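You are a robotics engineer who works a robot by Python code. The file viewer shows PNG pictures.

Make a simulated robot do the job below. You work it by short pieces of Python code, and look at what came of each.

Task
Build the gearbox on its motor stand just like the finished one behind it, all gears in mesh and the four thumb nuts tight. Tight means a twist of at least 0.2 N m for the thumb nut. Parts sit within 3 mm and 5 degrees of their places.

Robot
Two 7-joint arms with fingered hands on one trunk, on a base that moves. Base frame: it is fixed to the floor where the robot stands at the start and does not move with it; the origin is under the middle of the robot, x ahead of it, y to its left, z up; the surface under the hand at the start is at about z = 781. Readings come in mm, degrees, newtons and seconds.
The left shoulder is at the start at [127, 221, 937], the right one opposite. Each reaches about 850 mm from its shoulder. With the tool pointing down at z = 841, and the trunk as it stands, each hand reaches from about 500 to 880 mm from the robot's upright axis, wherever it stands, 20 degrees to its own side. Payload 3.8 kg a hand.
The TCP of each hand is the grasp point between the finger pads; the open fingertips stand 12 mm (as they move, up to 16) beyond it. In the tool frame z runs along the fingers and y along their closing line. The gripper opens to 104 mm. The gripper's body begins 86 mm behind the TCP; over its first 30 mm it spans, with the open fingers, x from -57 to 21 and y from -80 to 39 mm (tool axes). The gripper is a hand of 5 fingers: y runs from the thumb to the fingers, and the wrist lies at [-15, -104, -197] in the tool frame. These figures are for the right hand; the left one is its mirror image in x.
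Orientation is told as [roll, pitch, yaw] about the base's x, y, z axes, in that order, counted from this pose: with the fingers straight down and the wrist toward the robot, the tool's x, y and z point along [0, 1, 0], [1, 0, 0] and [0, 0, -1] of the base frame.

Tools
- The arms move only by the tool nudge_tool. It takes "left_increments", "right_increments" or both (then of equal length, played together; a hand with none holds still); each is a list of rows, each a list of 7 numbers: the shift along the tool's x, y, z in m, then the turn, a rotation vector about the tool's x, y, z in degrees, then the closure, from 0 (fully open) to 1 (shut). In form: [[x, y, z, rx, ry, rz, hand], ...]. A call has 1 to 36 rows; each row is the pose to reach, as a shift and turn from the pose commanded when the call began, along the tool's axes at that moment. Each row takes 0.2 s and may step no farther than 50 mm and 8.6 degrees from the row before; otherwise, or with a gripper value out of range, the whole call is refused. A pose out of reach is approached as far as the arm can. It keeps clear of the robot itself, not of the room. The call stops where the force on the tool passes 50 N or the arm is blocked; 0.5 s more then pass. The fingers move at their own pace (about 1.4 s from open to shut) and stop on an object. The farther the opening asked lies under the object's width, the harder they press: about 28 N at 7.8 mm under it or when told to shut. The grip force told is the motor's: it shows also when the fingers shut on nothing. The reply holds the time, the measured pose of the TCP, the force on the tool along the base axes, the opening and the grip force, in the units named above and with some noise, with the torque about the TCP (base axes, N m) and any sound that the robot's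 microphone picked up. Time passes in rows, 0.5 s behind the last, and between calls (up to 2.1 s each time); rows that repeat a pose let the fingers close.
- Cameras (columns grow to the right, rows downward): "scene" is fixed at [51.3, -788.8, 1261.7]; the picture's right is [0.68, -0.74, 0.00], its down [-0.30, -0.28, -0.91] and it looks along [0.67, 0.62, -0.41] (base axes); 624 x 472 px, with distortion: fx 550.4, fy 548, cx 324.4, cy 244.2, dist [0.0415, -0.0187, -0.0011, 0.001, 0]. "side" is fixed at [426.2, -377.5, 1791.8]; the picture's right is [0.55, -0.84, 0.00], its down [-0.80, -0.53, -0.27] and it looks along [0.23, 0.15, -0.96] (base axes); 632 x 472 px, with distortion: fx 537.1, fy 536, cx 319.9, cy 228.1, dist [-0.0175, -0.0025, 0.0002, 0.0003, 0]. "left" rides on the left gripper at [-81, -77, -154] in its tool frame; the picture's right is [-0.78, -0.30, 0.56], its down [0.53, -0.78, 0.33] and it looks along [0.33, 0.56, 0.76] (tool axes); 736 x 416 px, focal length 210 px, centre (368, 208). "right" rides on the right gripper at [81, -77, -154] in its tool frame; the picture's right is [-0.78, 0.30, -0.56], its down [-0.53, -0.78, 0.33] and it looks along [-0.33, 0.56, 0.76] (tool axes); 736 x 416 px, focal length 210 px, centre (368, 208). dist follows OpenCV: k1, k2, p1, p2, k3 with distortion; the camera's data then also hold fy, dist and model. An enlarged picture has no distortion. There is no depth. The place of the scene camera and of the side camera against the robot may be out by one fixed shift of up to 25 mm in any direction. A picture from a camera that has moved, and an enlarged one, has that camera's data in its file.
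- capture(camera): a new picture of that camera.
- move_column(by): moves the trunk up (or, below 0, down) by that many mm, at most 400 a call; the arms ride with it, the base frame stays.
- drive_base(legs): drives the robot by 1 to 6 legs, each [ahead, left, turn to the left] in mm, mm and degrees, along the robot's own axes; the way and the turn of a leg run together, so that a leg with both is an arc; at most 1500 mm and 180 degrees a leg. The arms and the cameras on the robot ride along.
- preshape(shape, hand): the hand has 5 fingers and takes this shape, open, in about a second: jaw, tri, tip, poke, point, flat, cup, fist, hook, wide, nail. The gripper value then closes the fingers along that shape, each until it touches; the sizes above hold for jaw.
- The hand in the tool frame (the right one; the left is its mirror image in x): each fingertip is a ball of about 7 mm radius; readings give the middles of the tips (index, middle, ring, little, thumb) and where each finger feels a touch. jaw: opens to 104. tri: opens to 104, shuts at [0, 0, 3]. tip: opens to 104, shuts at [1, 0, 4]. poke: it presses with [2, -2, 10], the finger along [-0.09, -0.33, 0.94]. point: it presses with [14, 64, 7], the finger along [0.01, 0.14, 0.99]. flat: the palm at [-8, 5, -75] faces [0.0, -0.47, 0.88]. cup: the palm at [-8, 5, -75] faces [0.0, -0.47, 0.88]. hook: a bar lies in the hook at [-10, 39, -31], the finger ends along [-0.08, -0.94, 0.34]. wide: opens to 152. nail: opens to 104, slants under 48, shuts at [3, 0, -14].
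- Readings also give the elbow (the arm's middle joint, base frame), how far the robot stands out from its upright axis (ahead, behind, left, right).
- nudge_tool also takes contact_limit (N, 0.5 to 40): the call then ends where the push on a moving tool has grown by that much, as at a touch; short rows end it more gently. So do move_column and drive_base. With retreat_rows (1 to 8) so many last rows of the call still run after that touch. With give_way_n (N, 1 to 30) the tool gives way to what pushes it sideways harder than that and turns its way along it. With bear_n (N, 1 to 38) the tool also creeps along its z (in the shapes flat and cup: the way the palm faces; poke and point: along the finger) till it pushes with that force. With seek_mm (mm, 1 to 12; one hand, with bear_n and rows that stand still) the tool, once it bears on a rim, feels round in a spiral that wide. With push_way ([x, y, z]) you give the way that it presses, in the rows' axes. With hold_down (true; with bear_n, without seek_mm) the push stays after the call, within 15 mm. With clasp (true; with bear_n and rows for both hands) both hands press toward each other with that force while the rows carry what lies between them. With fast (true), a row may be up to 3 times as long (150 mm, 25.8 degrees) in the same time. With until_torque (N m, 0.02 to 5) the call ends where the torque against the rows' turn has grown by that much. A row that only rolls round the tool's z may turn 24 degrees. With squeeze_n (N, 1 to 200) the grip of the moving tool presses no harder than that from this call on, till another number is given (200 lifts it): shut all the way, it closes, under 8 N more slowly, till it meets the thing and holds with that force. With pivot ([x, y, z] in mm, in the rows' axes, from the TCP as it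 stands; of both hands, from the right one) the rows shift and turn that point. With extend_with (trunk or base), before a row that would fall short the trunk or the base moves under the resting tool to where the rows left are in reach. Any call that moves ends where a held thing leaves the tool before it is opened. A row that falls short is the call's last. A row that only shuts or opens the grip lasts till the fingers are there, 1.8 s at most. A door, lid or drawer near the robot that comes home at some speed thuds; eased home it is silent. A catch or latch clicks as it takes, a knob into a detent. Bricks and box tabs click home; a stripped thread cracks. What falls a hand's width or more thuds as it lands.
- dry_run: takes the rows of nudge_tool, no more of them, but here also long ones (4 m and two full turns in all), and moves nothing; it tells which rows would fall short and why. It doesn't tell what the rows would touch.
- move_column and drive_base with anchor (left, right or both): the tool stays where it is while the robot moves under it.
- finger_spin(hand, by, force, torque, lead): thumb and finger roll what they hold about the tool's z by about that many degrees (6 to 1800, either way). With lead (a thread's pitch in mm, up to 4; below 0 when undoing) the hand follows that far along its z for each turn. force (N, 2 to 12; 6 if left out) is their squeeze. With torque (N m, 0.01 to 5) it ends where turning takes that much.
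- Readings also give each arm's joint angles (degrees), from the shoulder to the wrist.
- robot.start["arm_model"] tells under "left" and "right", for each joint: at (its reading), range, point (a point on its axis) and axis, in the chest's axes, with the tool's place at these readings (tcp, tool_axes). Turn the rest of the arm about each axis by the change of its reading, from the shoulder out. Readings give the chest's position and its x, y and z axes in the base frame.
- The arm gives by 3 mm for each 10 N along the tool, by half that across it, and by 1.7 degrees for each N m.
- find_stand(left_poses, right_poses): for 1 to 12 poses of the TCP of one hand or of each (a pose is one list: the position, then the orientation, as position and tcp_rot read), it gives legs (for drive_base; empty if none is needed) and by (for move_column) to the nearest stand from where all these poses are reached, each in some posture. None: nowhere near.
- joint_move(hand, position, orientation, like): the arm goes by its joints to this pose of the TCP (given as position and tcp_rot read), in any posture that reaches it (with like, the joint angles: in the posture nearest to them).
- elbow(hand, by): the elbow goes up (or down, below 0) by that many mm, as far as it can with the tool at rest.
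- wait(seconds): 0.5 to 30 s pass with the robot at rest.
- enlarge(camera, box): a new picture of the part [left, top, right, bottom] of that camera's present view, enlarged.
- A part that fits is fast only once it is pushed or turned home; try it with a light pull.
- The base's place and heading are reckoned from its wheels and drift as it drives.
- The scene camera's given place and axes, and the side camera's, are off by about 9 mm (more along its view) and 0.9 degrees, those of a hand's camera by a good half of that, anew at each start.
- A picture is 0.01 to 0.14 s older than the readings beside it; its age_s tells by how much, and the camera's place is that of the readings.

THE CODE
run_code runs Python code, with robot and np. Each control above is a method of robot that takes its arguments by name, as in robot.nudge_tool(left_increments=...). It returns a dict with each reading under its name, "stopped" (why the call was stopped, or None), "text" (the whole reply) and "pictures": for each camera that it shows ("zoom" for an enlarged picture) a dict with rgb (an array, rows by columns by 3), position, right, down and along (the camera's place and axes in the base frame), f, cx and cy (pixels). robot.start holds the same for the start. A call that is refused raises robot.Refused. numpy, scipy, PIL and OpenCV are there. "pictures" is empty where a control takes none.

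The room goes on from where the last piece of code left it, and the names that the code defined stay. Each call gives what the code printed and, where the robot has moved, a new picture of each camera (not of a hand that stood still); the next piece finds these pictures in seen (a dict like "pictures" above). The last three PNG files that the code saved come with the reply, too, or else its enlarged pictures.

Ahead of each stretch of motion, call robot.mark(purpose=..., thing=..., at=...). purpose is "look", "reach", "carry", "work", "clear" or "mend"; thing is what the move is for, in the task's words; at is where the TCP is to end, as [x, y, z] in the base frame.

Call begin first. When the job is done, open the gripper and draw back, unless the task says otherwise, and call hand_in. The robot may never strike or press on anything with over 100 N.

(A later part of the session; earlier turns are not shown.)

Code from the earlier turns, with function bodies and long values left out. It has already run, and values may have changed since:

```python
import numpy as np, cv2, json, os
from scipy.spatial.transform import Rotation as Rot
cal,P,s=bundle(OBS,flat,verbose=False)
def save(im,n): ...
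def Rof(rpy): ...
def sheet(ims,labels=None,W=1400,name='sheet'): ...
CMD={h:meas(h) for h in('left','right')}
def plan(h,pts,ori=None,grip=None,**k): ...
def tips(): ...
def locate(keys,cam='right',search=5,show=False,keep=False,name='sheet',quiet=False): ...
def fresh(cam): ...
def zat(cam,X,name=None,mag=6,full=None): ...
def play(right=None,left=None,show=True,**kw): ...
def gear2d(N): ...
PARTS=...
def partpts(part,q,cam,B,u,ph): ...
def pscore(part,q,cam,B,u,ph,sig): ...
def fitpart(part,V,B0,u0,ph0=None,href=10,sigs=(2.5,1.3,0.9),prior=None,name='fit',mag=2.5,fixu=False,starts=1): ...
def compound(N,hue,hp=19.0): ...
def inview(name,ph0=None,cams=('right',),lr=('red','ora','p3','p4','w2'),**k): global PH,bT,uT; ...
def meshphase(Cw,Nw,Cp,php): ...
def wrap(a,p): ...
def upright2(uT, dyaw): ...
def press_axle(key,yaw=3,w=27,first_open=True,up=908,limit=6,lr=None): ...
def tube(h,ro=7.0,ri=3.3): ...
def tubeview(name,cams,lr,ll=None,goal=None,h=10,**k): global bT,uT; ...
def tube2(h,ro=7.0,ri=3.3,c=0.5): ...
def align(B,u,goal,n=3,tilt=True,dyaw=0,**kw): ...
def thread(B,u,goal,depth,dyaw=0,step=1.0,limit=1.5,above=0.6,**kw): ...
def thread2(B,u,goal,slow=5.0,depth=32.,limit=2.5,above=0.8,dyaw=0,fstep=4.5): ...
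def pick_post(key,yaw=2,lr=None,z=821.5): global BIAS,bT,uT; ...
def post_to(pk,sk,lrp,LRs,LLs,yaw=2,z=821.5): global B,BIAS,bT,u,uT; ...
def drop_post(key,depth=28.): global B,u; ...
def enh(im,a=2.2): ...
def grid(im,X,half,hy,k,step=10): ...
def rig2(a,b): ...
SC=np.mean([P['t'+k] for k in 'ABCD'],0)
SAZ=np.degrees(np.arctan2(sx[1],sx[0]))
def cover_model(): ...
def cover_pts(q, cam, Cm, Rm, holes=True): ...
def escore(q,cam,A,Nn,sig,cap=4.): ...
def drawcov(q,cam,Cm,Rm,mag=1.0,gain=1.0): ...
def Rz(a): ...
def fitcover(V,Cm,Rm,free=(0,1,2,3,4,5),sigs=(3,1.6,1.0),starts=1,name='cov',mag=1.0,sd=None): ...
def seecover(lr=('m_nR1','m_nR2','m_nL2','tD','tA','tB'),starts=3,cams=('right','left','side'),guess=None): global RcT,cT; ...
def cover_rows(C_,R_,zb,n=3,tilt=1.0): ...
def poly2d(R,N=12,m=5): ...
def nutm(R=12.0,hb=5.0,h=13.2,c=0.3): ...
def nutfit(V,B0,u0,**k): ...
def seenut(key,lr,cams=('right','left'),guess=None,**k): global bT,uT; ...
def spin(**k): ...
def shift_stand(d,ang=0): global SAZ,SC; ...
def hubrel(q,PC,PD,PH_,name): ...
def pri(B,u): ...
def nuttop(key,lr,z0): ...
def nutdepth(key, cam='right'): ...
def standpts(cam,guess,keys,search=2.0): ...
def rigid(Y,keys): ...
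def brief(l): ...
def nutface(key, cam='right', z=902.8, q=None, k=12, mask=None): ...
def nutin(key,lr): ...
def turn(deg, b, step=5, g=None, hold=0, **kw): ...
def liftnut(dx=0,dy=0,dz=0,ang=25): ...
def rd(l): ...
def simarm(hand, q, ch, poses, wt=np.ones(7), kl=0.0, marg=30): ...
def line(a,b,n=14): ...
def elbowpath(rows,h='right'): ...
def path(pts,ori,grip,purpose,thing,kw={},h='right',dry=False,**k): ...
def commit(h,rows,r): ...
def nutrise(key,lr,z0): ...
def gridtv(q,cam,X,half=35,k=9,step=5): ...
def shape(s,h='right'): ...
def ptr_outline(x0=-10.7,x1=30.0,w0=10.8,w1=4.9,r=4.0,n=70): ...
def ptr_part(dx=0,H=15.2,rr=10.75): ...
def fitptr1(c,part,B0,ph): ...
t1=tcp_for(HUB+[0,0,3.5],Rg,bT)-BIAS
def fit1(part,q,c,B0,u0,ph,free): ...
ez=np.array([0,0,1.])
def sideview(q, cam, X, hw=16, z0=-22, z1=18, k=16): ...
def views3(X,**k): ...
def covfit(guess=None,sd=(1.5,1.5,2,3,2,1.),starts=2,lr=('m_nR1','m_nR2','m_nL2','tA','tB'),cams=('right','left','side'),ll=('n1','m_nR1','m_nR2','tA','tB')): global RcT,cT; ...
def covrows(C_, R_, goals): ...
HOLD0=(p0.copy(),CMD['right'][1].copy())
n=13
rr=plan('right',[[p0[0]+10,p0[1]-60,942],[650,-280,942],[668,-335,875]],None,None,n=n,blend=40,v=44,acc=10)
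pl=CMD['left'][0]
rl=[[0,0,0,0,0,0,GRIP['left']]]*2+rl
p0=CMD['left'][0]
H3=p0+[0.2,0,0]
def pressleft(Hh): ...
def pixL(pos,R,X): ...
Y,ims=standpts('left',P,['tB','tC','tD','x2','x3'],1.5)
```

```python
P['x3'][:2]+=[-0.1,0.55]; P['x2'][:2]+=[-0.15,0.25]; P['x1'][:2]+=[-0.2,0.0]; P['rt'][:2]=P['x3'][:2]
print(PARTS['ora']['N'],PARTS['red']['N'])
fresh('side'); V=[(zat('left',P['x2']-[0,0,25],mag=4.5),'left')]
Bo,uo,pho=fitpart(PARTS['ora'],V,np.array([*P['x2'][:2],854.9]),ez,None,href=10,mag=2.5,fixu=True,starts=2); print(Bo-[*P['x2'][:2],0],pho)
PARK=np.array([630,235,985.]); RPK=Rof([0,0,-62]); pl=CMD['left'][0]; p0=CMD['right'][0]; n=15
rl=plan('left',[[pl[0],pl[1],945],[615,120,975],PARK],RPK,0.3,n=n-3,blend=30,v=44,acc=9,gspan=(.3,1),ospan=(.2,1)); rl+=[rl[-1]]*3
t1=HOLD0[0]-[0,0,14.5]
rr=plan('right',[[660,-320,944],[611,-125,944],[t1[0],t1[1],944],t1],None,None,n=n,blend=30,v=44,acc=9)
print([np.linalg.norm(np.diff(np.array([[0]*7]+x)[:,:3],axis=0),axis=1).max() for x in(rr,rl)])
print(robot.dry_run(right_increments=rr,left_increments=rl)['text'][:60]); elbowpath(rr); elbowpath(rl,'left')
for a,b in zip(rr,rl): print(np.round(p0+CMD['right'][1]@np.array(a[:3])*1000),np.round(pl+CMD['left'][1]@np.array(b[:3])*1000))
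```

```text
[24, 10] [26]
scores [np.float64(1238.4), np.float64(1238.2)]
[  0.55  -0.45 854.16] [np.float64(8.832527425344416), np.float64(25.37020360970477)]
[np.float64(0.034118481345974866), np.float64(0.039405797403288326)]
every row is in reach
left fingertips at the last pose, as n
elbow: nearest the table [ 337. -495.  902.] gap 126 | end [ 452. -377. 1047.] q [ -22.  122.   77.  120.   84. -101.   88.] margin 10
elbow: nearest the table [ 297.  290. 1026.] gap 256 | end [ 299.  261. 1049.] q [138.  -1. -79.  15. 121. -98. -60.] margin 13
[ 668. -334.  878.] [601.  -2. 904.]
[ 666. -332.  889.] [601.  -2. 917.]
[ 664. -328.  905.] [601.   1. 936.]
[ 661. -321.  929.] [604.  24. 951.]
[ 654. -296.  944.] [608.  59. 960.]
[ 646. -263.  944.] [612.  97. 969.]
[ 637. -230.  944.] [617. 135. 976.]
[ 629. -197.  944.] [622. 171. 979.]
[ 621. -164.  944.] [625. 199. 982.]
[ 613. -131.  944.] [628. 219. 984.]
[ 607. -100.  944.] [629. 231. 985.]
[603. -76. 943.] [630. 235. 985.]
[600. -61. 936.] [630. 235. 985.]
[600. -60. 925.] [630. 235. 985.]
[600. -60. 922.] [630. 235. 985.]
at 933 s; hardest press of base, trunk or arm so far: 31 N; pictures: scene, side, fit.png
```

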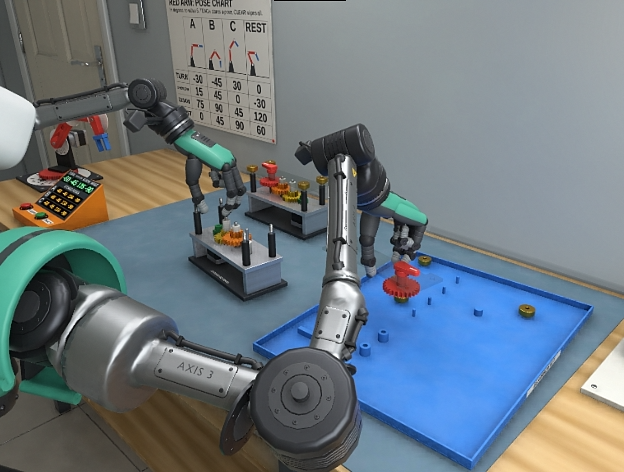

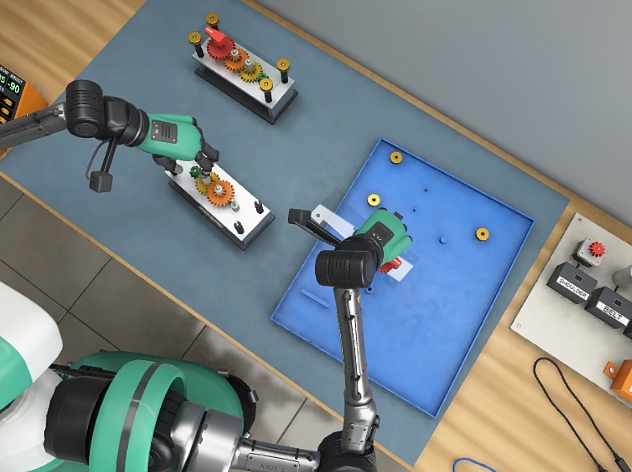

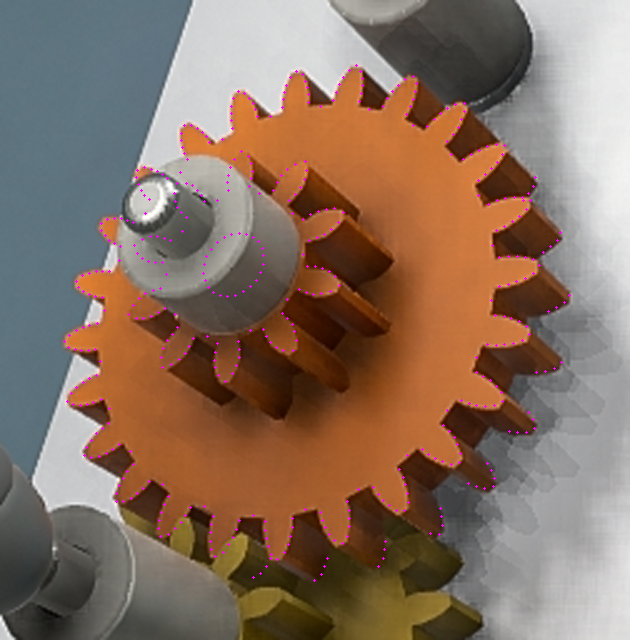

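```python
PARK=np.array([622,235,978.])
rl=plan('left',[[pl[0],pl[1],945],[612,120,970],PARK],RPK,0.3,n=n-3,blend=30,v=44,acc=9,gspan=(.3,1),ospan=(.2,1)); rl+=[rl[-1]]*3
robot.mark(purpose='mend',thing='cover',at=t1.tolist())
r=play(right=rr,left=rl); tips(); print(r['left_joint angles'])
LL=('n1','n2','m_nR1','m_nR2','tA','tB')
C_,R_=covfit(ll=LL)
def gearfit(B0,ph=None,cams=('right','left','side')):
    V=[(zat(c,B0+[0,0,10],mag=m),c) for c,m in(('right',4),('left',6),('side',6)) if c in cams]
    Br,ur,phr=fitpart(PARTS['red'],V,B0,ez,ph,href=6,mag=2.2,starts=2,name='fit2')
    print('gear bottom minus axle top',Br-P['x3'],'u',ur*100,'phase %.1f'%phr[0]); return Br,ur,phr
Br,ur,phr=gearfit(C_+R_@[49,0,-23.7])
```

```text
t=936.6 stop:  | pos [600.4, -61.3, 921.9] rot [-0.2, 0.2, np.float64(-8.29)] F [-0.4, 0.0, -0.7] M [-0.01, 0.0, 0.01] w 42.3 gf 15.7
   >> hardest press of base, trunk or arm so far: 31 N | stops so far: 1
tips [[8.9, 28.0, 2.9], [-7.3, 28.3, 4.2], [0.1, -30.8, 3.4]] ['right_touch: [[8.3, 23.7, 4.6], [-7.6, 23.7, 4.2], -, -, [-0.2, -25.9, 3.1]]']
[135.1, 8.4, -78.5, 31.9, 120.5, -94.0, -53.3]
scores [np.float64(1040.5), np.float64(1040.4)] moved [-0.15  0.31  0.15 -0.14 -1.42  0.14]
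centre [ -0.13   0.02 919.42] rpy [-0.04 -0.45  0.45] tool [15.47 -1.68  2.32]
[array([-0.7,  0.2, 14.3]), array([-0.9, -0.1, 14.4]), array([ 0.3,  0.4, 15.6]), array([ 0.2, -0. , 15.7])]
scores [np.float64(2326.9), np.float64(2326.0)]
gear bottom minus axle top [-0.83 -1.18  6.38] u [ 1.61 -0.29 99.99] phase 13.4
at 937 s; hardest press of base, trunk or arm so far: 31 N; pictures: scene, right, left, side, cov.png, fit2.png
```

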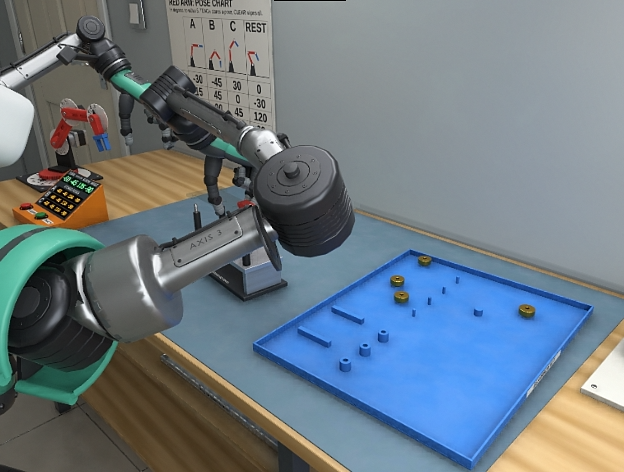

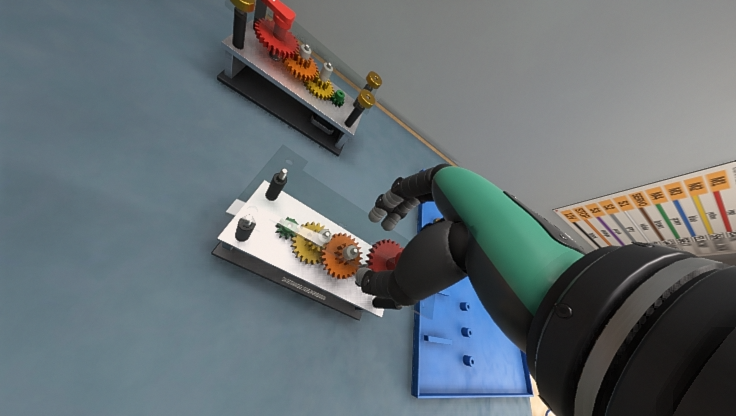

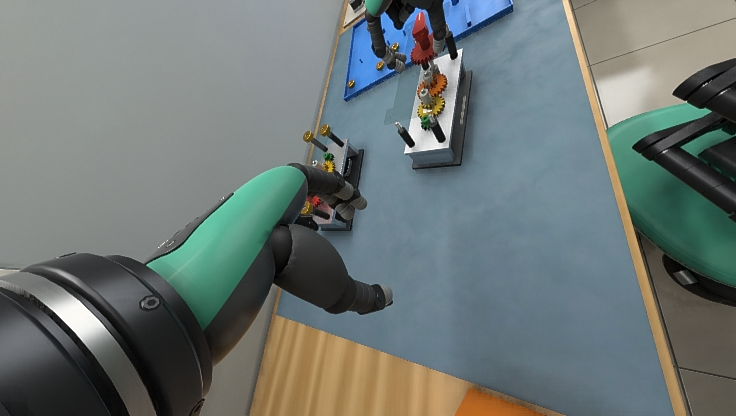

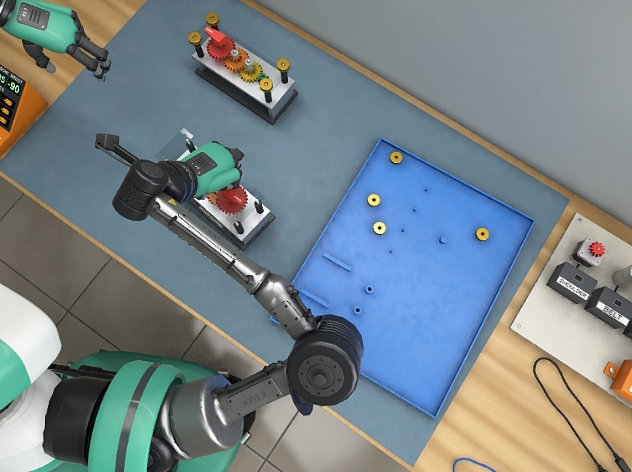

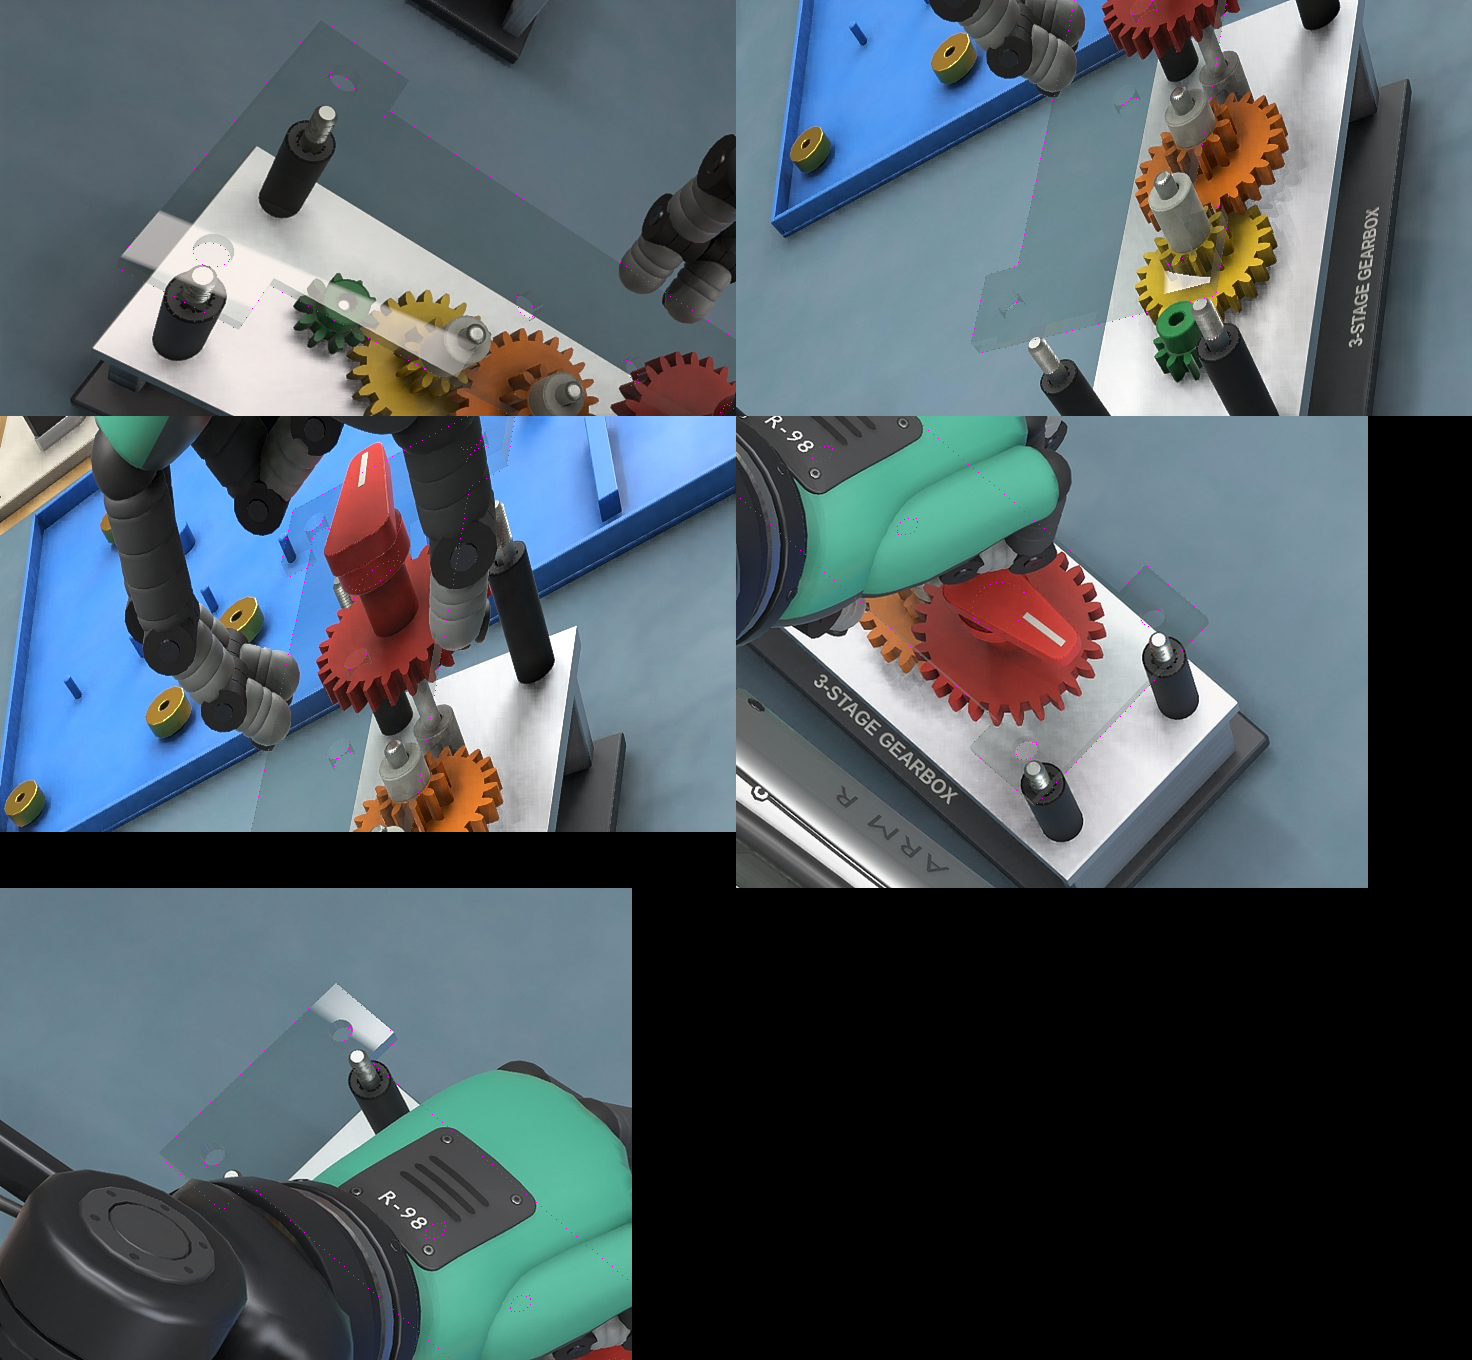

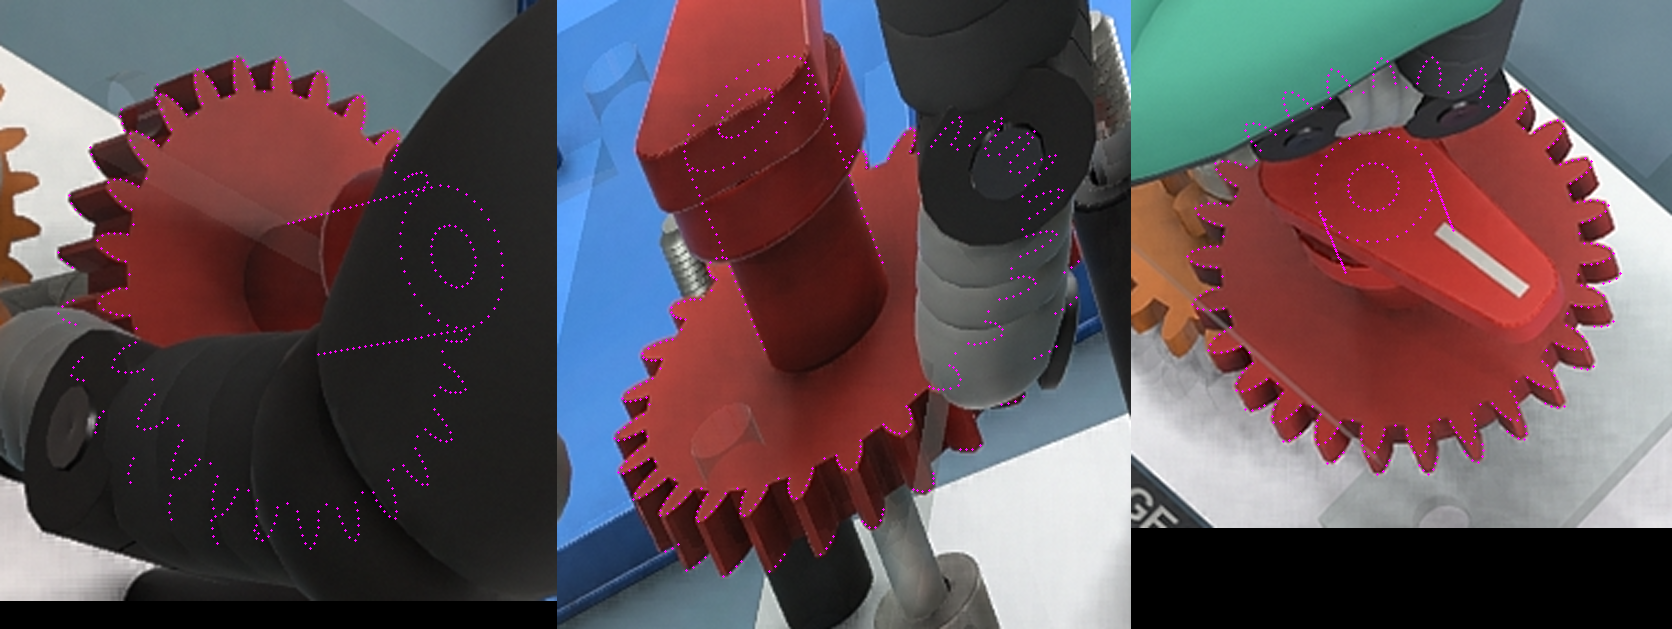

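```python
R0c=Rz(SAZ); rv=Rot.from_matrix(R0c@R_.T).as_rotvec()*0.8
def Rk(t): return Rot.from_rotvec(rv*t).as_matrix()@R_
sh=np.array([0.95,0.95,0]); base=C_.copy(); home=SC*[1,1,0]+[0,0,C_[2]]
goals=[(base+sh*0.6-[0,0,1.5],Rk(.5)),(base+sh-[0,0,3.5],Rk(1)),(base+sh-[0,0,5],Rk(1)),(base+sh-[0,0,6.2],Rk(1)),(base+sh-[0,0,7.4],Rk(1)),(base+sh-[0,0,8.8],Rk(1)),((base+sh+home)/2-[0,0,10.2],Rk(1)),(home-[0,0,11.6],Rk(1)),(home-[0,0,12.6],Rk(1))]
r=play(right=covrows(C_,R_,goals),contact_limit=2); tips()
C_,R_=covfit(ll=LL)
Br,ur,phr=gearfit(C_+R_@[49,0,-23.7],phr)
```

```text
t=938.7 stop:  | pos [601.2, -59.2, 909.0] rot [0.3, 0.0, np.float64(-8.79)] F [-0.2, 0.2, -1.7] M [0.01, 0.02, 0.01] w 42.3 gf 16.4
   >> hardest press of base, trunk or arm so far: 31 N | stops so far: 1
tips [[8.9, 28.0, 2.9], [-7.3, 28.3, 4.2], [0.1, -30.8, 3.4]] ['right_touch: [[8.9, 23.5, 4.2], [-7.4, 24.1, 4.0], -, -, [0.3, -25.4, 2.8]]']
scores [np.float64(1059.8), np.float64(1059.6)] moved [-0.07  0.01 -0.01 -0.23  0.09 -0.13]
centre [  0.12   0.77 906.33] rpy [ 0.01 -0.16 -0.15] tool [15.47 -1.75  2.33]
[array([0.4, 0.6, 1.7]), array([0.3, 0.8, 1.7]), array([-0.3,  1.1,  2.1]), array([-0.3,  1.1,  2.2])]
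scores [np.float64(2274.3), np.float64(2274.3)]
gear bottom minus axle top [-0.04 -0.05 -7.17] u [-0.2  -1.22 99.99] phase 12.7
at 939 s; hardest press of base, trunk or arm so far: 31 N; pictures: scene, right, side, cov.png, fit2.png
```

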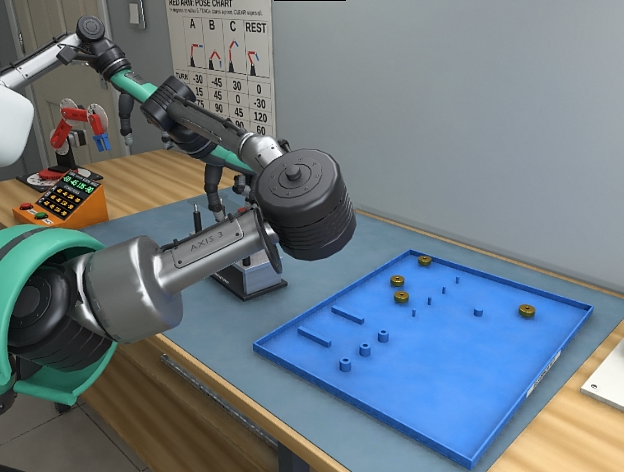

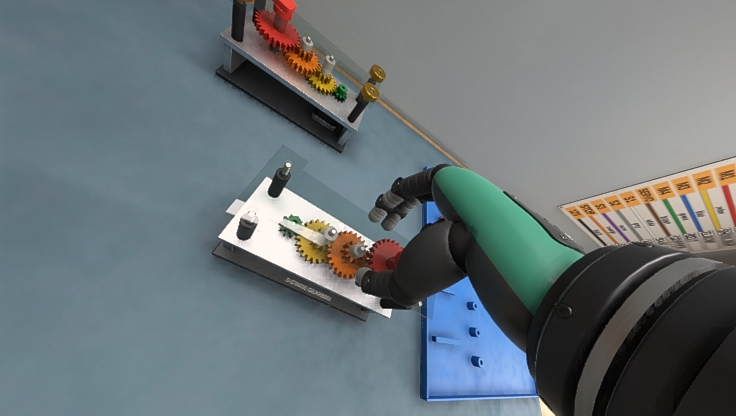

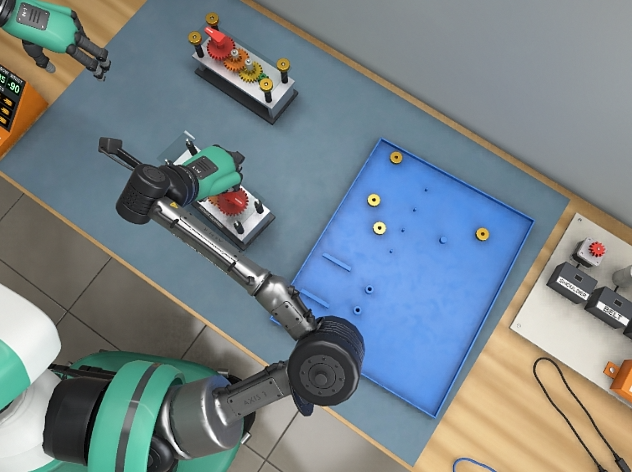

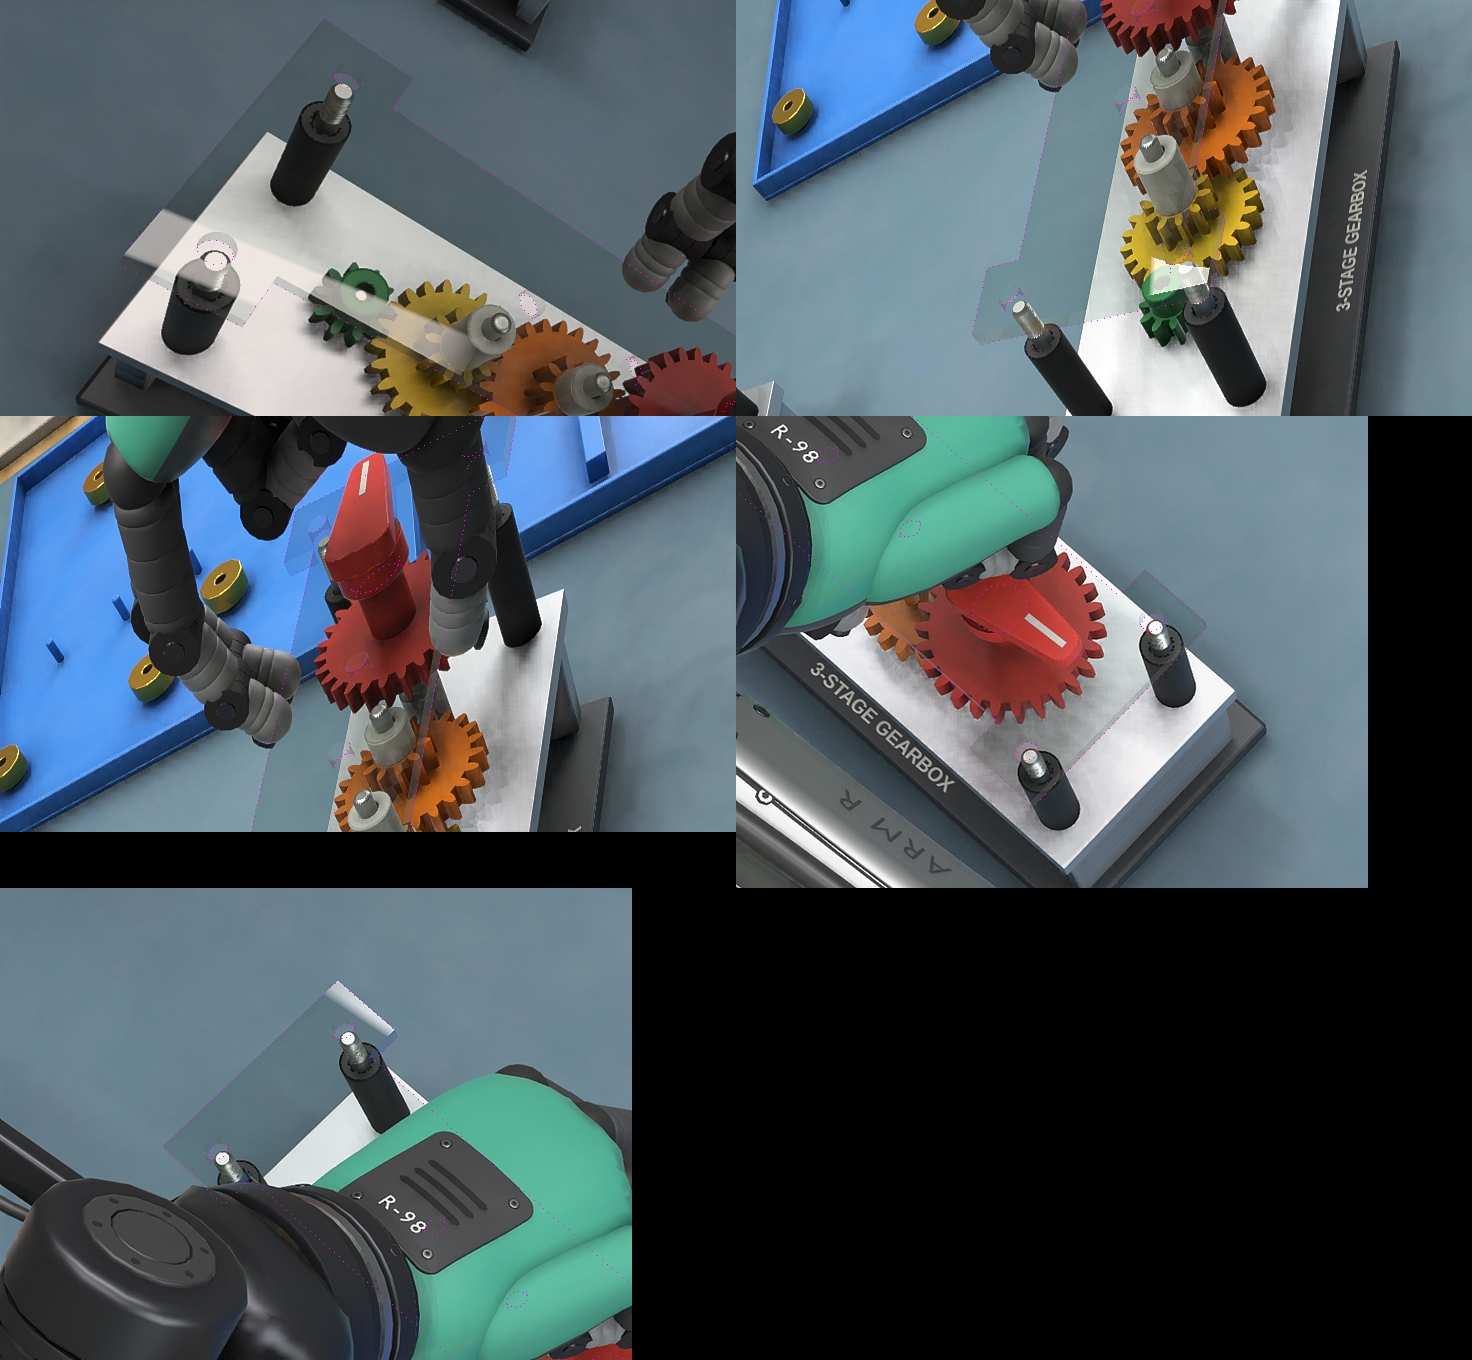

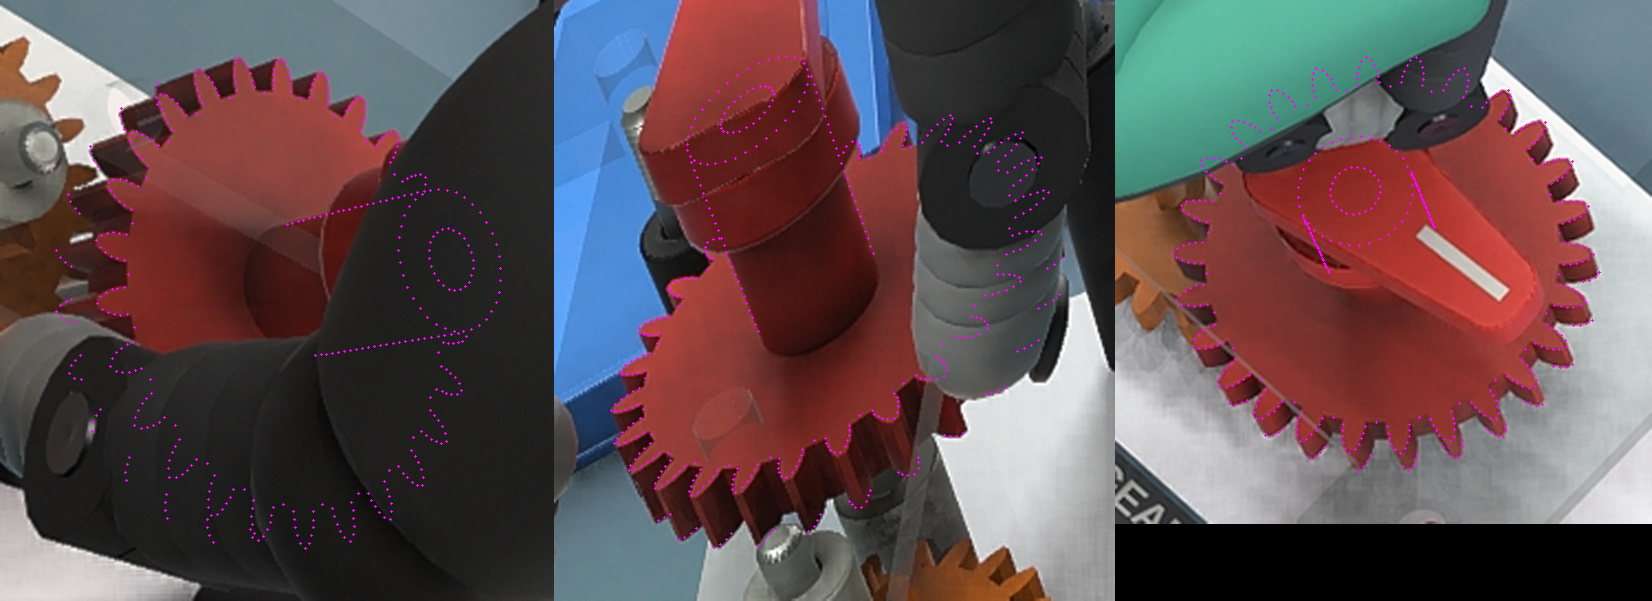

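```python
rv=Rot.from_matrix(R0c@R_.T).as_rotvec()*0.7
home=SC*[1,1,0]+[-0.05,-0.12,C_[2]]
goals=[((C_+home)/2+[0,-0.2,-0.3],Rk(.5)),(home-[0,0,0.8],Rk(1))]+[(home-[0,0,z],Rk(1)) for z in(1.8,2.8,3.9,5.2,6.8,8.4,9.6,10.8,11.8)]
r=play(right=covrows(C_,R_,goals),contact_limit=2.5); tips()
C_,R_=covfit(ll=LL)
Br,ur,phr=gearfit(C_+R_@[49,0,-23.7],phr)
```

```text
t=941.4 stop:  | pos [602.5, -61.1, 896.0] rot [0.3, 0.0, np.float64(-8.79)] F [-0.9, -0.3, -0.7] M [0.01, 0.01, 0.03] w 42.3 gf 15.4
   >> hardest press of base, trunk or arm so far: 31 N | stops so far: 1
tips [[8.9, 28.0, 2.9], [-7.3, 28.3, 4.2], [0.4, -31.1, 3.1]] ['right_touch: [[9.8, 24.2, 4.0], [-7.1, 24.7, 4.4], -, -, [0.9, -25.9, 2.7]]']
scores [np.float64(1116.8), np.float64(1116.1)] moved [-0.2   0.42  1.05 -0.01  2.12 -0.39]
centre [  0.46  -0.33 895.03] rpy [ 0.02  1.45 -0.38] tool [15.86 -2.01  1.29]
[array([ 1.1, -0.6, -7.2]), array([ 1. , -0.2, -7.2]), array([ -0.3,  -0. , -11.6]), array([ -0.3,   0.3, -11.5])]
scores [np.float64(2062.3), np.float64(2062.3)]
gear bottom minus axle top [  0.2    0.46 -20.03] u [-0.16 -3.67 99.93] phase 13.0
at 941 s; hardest press of base, trunk or arm so far: 31 N; pictures: scene, right, side, cov.png, fit2.png
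```

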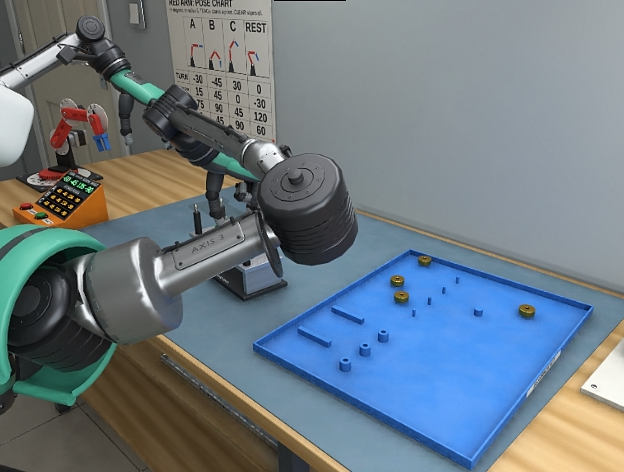

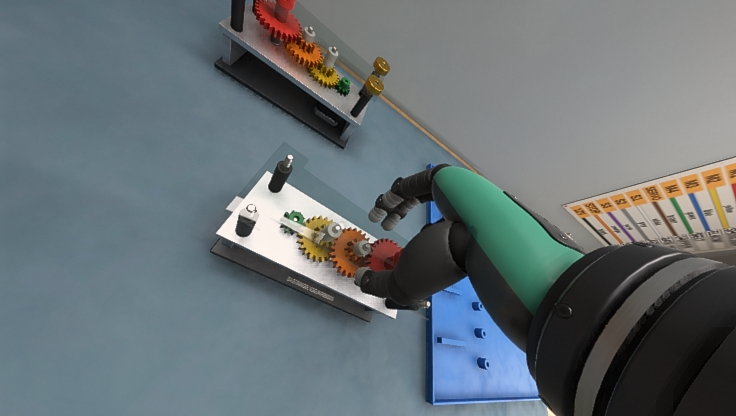

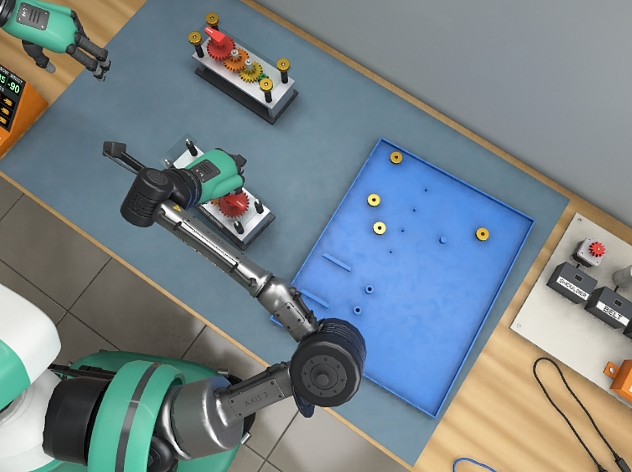

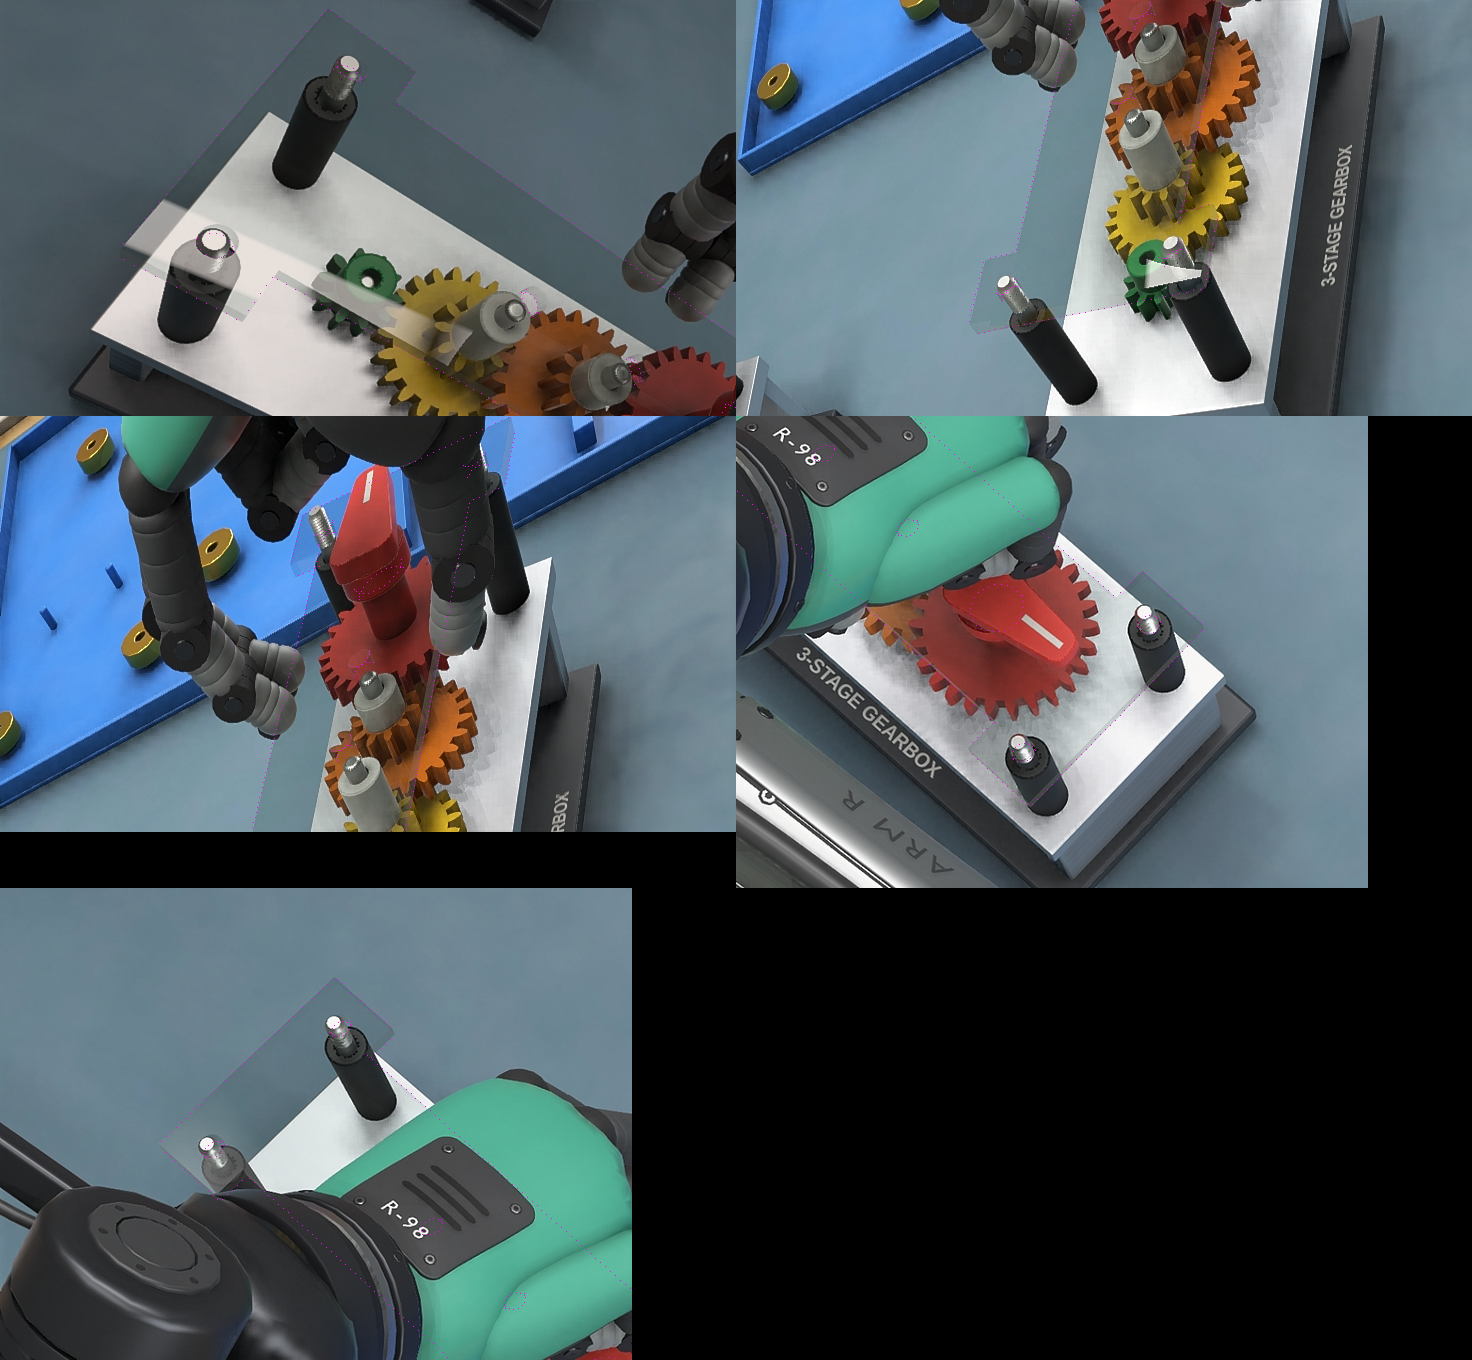

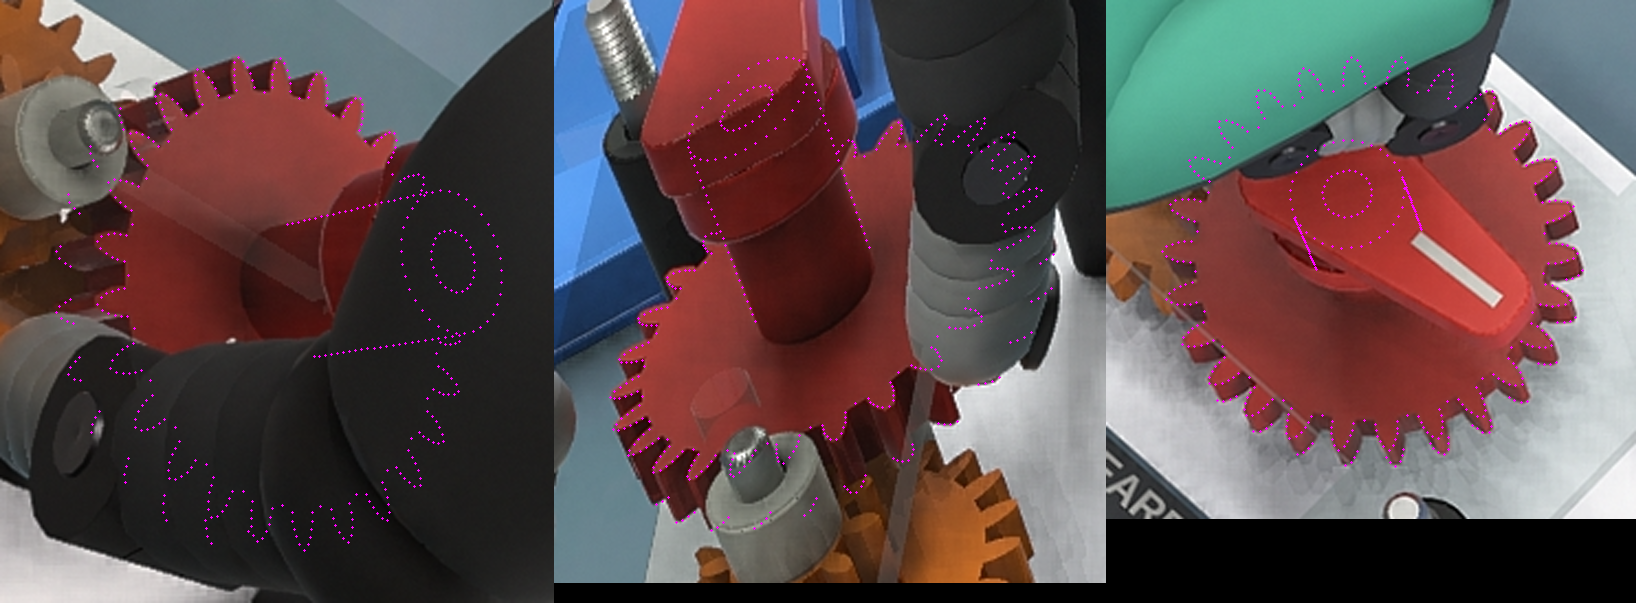

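```python
rv=Rot.from_matrix(R0c@R_.T).as_rotvec()*0.75
d=np.array([-0.5,0.2,0])
goals=[(C_+d*0.7-[0,0,0.3],Rk(.5)),(C_+d-[0,0,1.2],Rk(1))]+[(C_+d-[0,0,z],Rk(1)) for z in(2.2,3.2,4.0)]
r=play(right=covrows(C_,R_,goals),contact_limit=2.5); tips()
C_,R_=covfit(ll=LL)
```

```text
t=942.8 stop:  | pos [600.7, -61.5, 894.2] rot [-0.6, 0.0, np.float64(-8.19)] F [-1.0, 0.5, -1.1] M [0.0, 0.02, 0.0] w 42.4 gf 16.1
   >> hardest press of base, trunk or arm so far: 31 N | stops so far: 1
tips [[8.9, 28.0, 2.9], [-7.4, 28.6, 2.8], [0.4, -31.1, 3.1]] ['right_touch: [[9.1, 23.4, 4.4], [-8.1, 23.8, 3.4], -, -, [1.0, -26.4, 3.2]]']
scores [np.float64(1096.2), np.float64(1093.6)] moved [ 0.32 -0.11 -1.16  0.22 -3.16 -0.7 ]
centre [  0.01  -0.25 890.61] rpy [ 0.27 -1.56 -0.3 ] tool [15.81 -1.67  2.45]
[array([  0.5,  -0.6, -16. ]), array([  0.4,  -0.3, -16.2]), array([ -0.7,  -0. , -11.4]), array([ -0.7,   0.2, -11.6])]
at 943 s; hardest press of base, trunk or arm so far: 31 N; pictures: scene, right, side, cov.png
```

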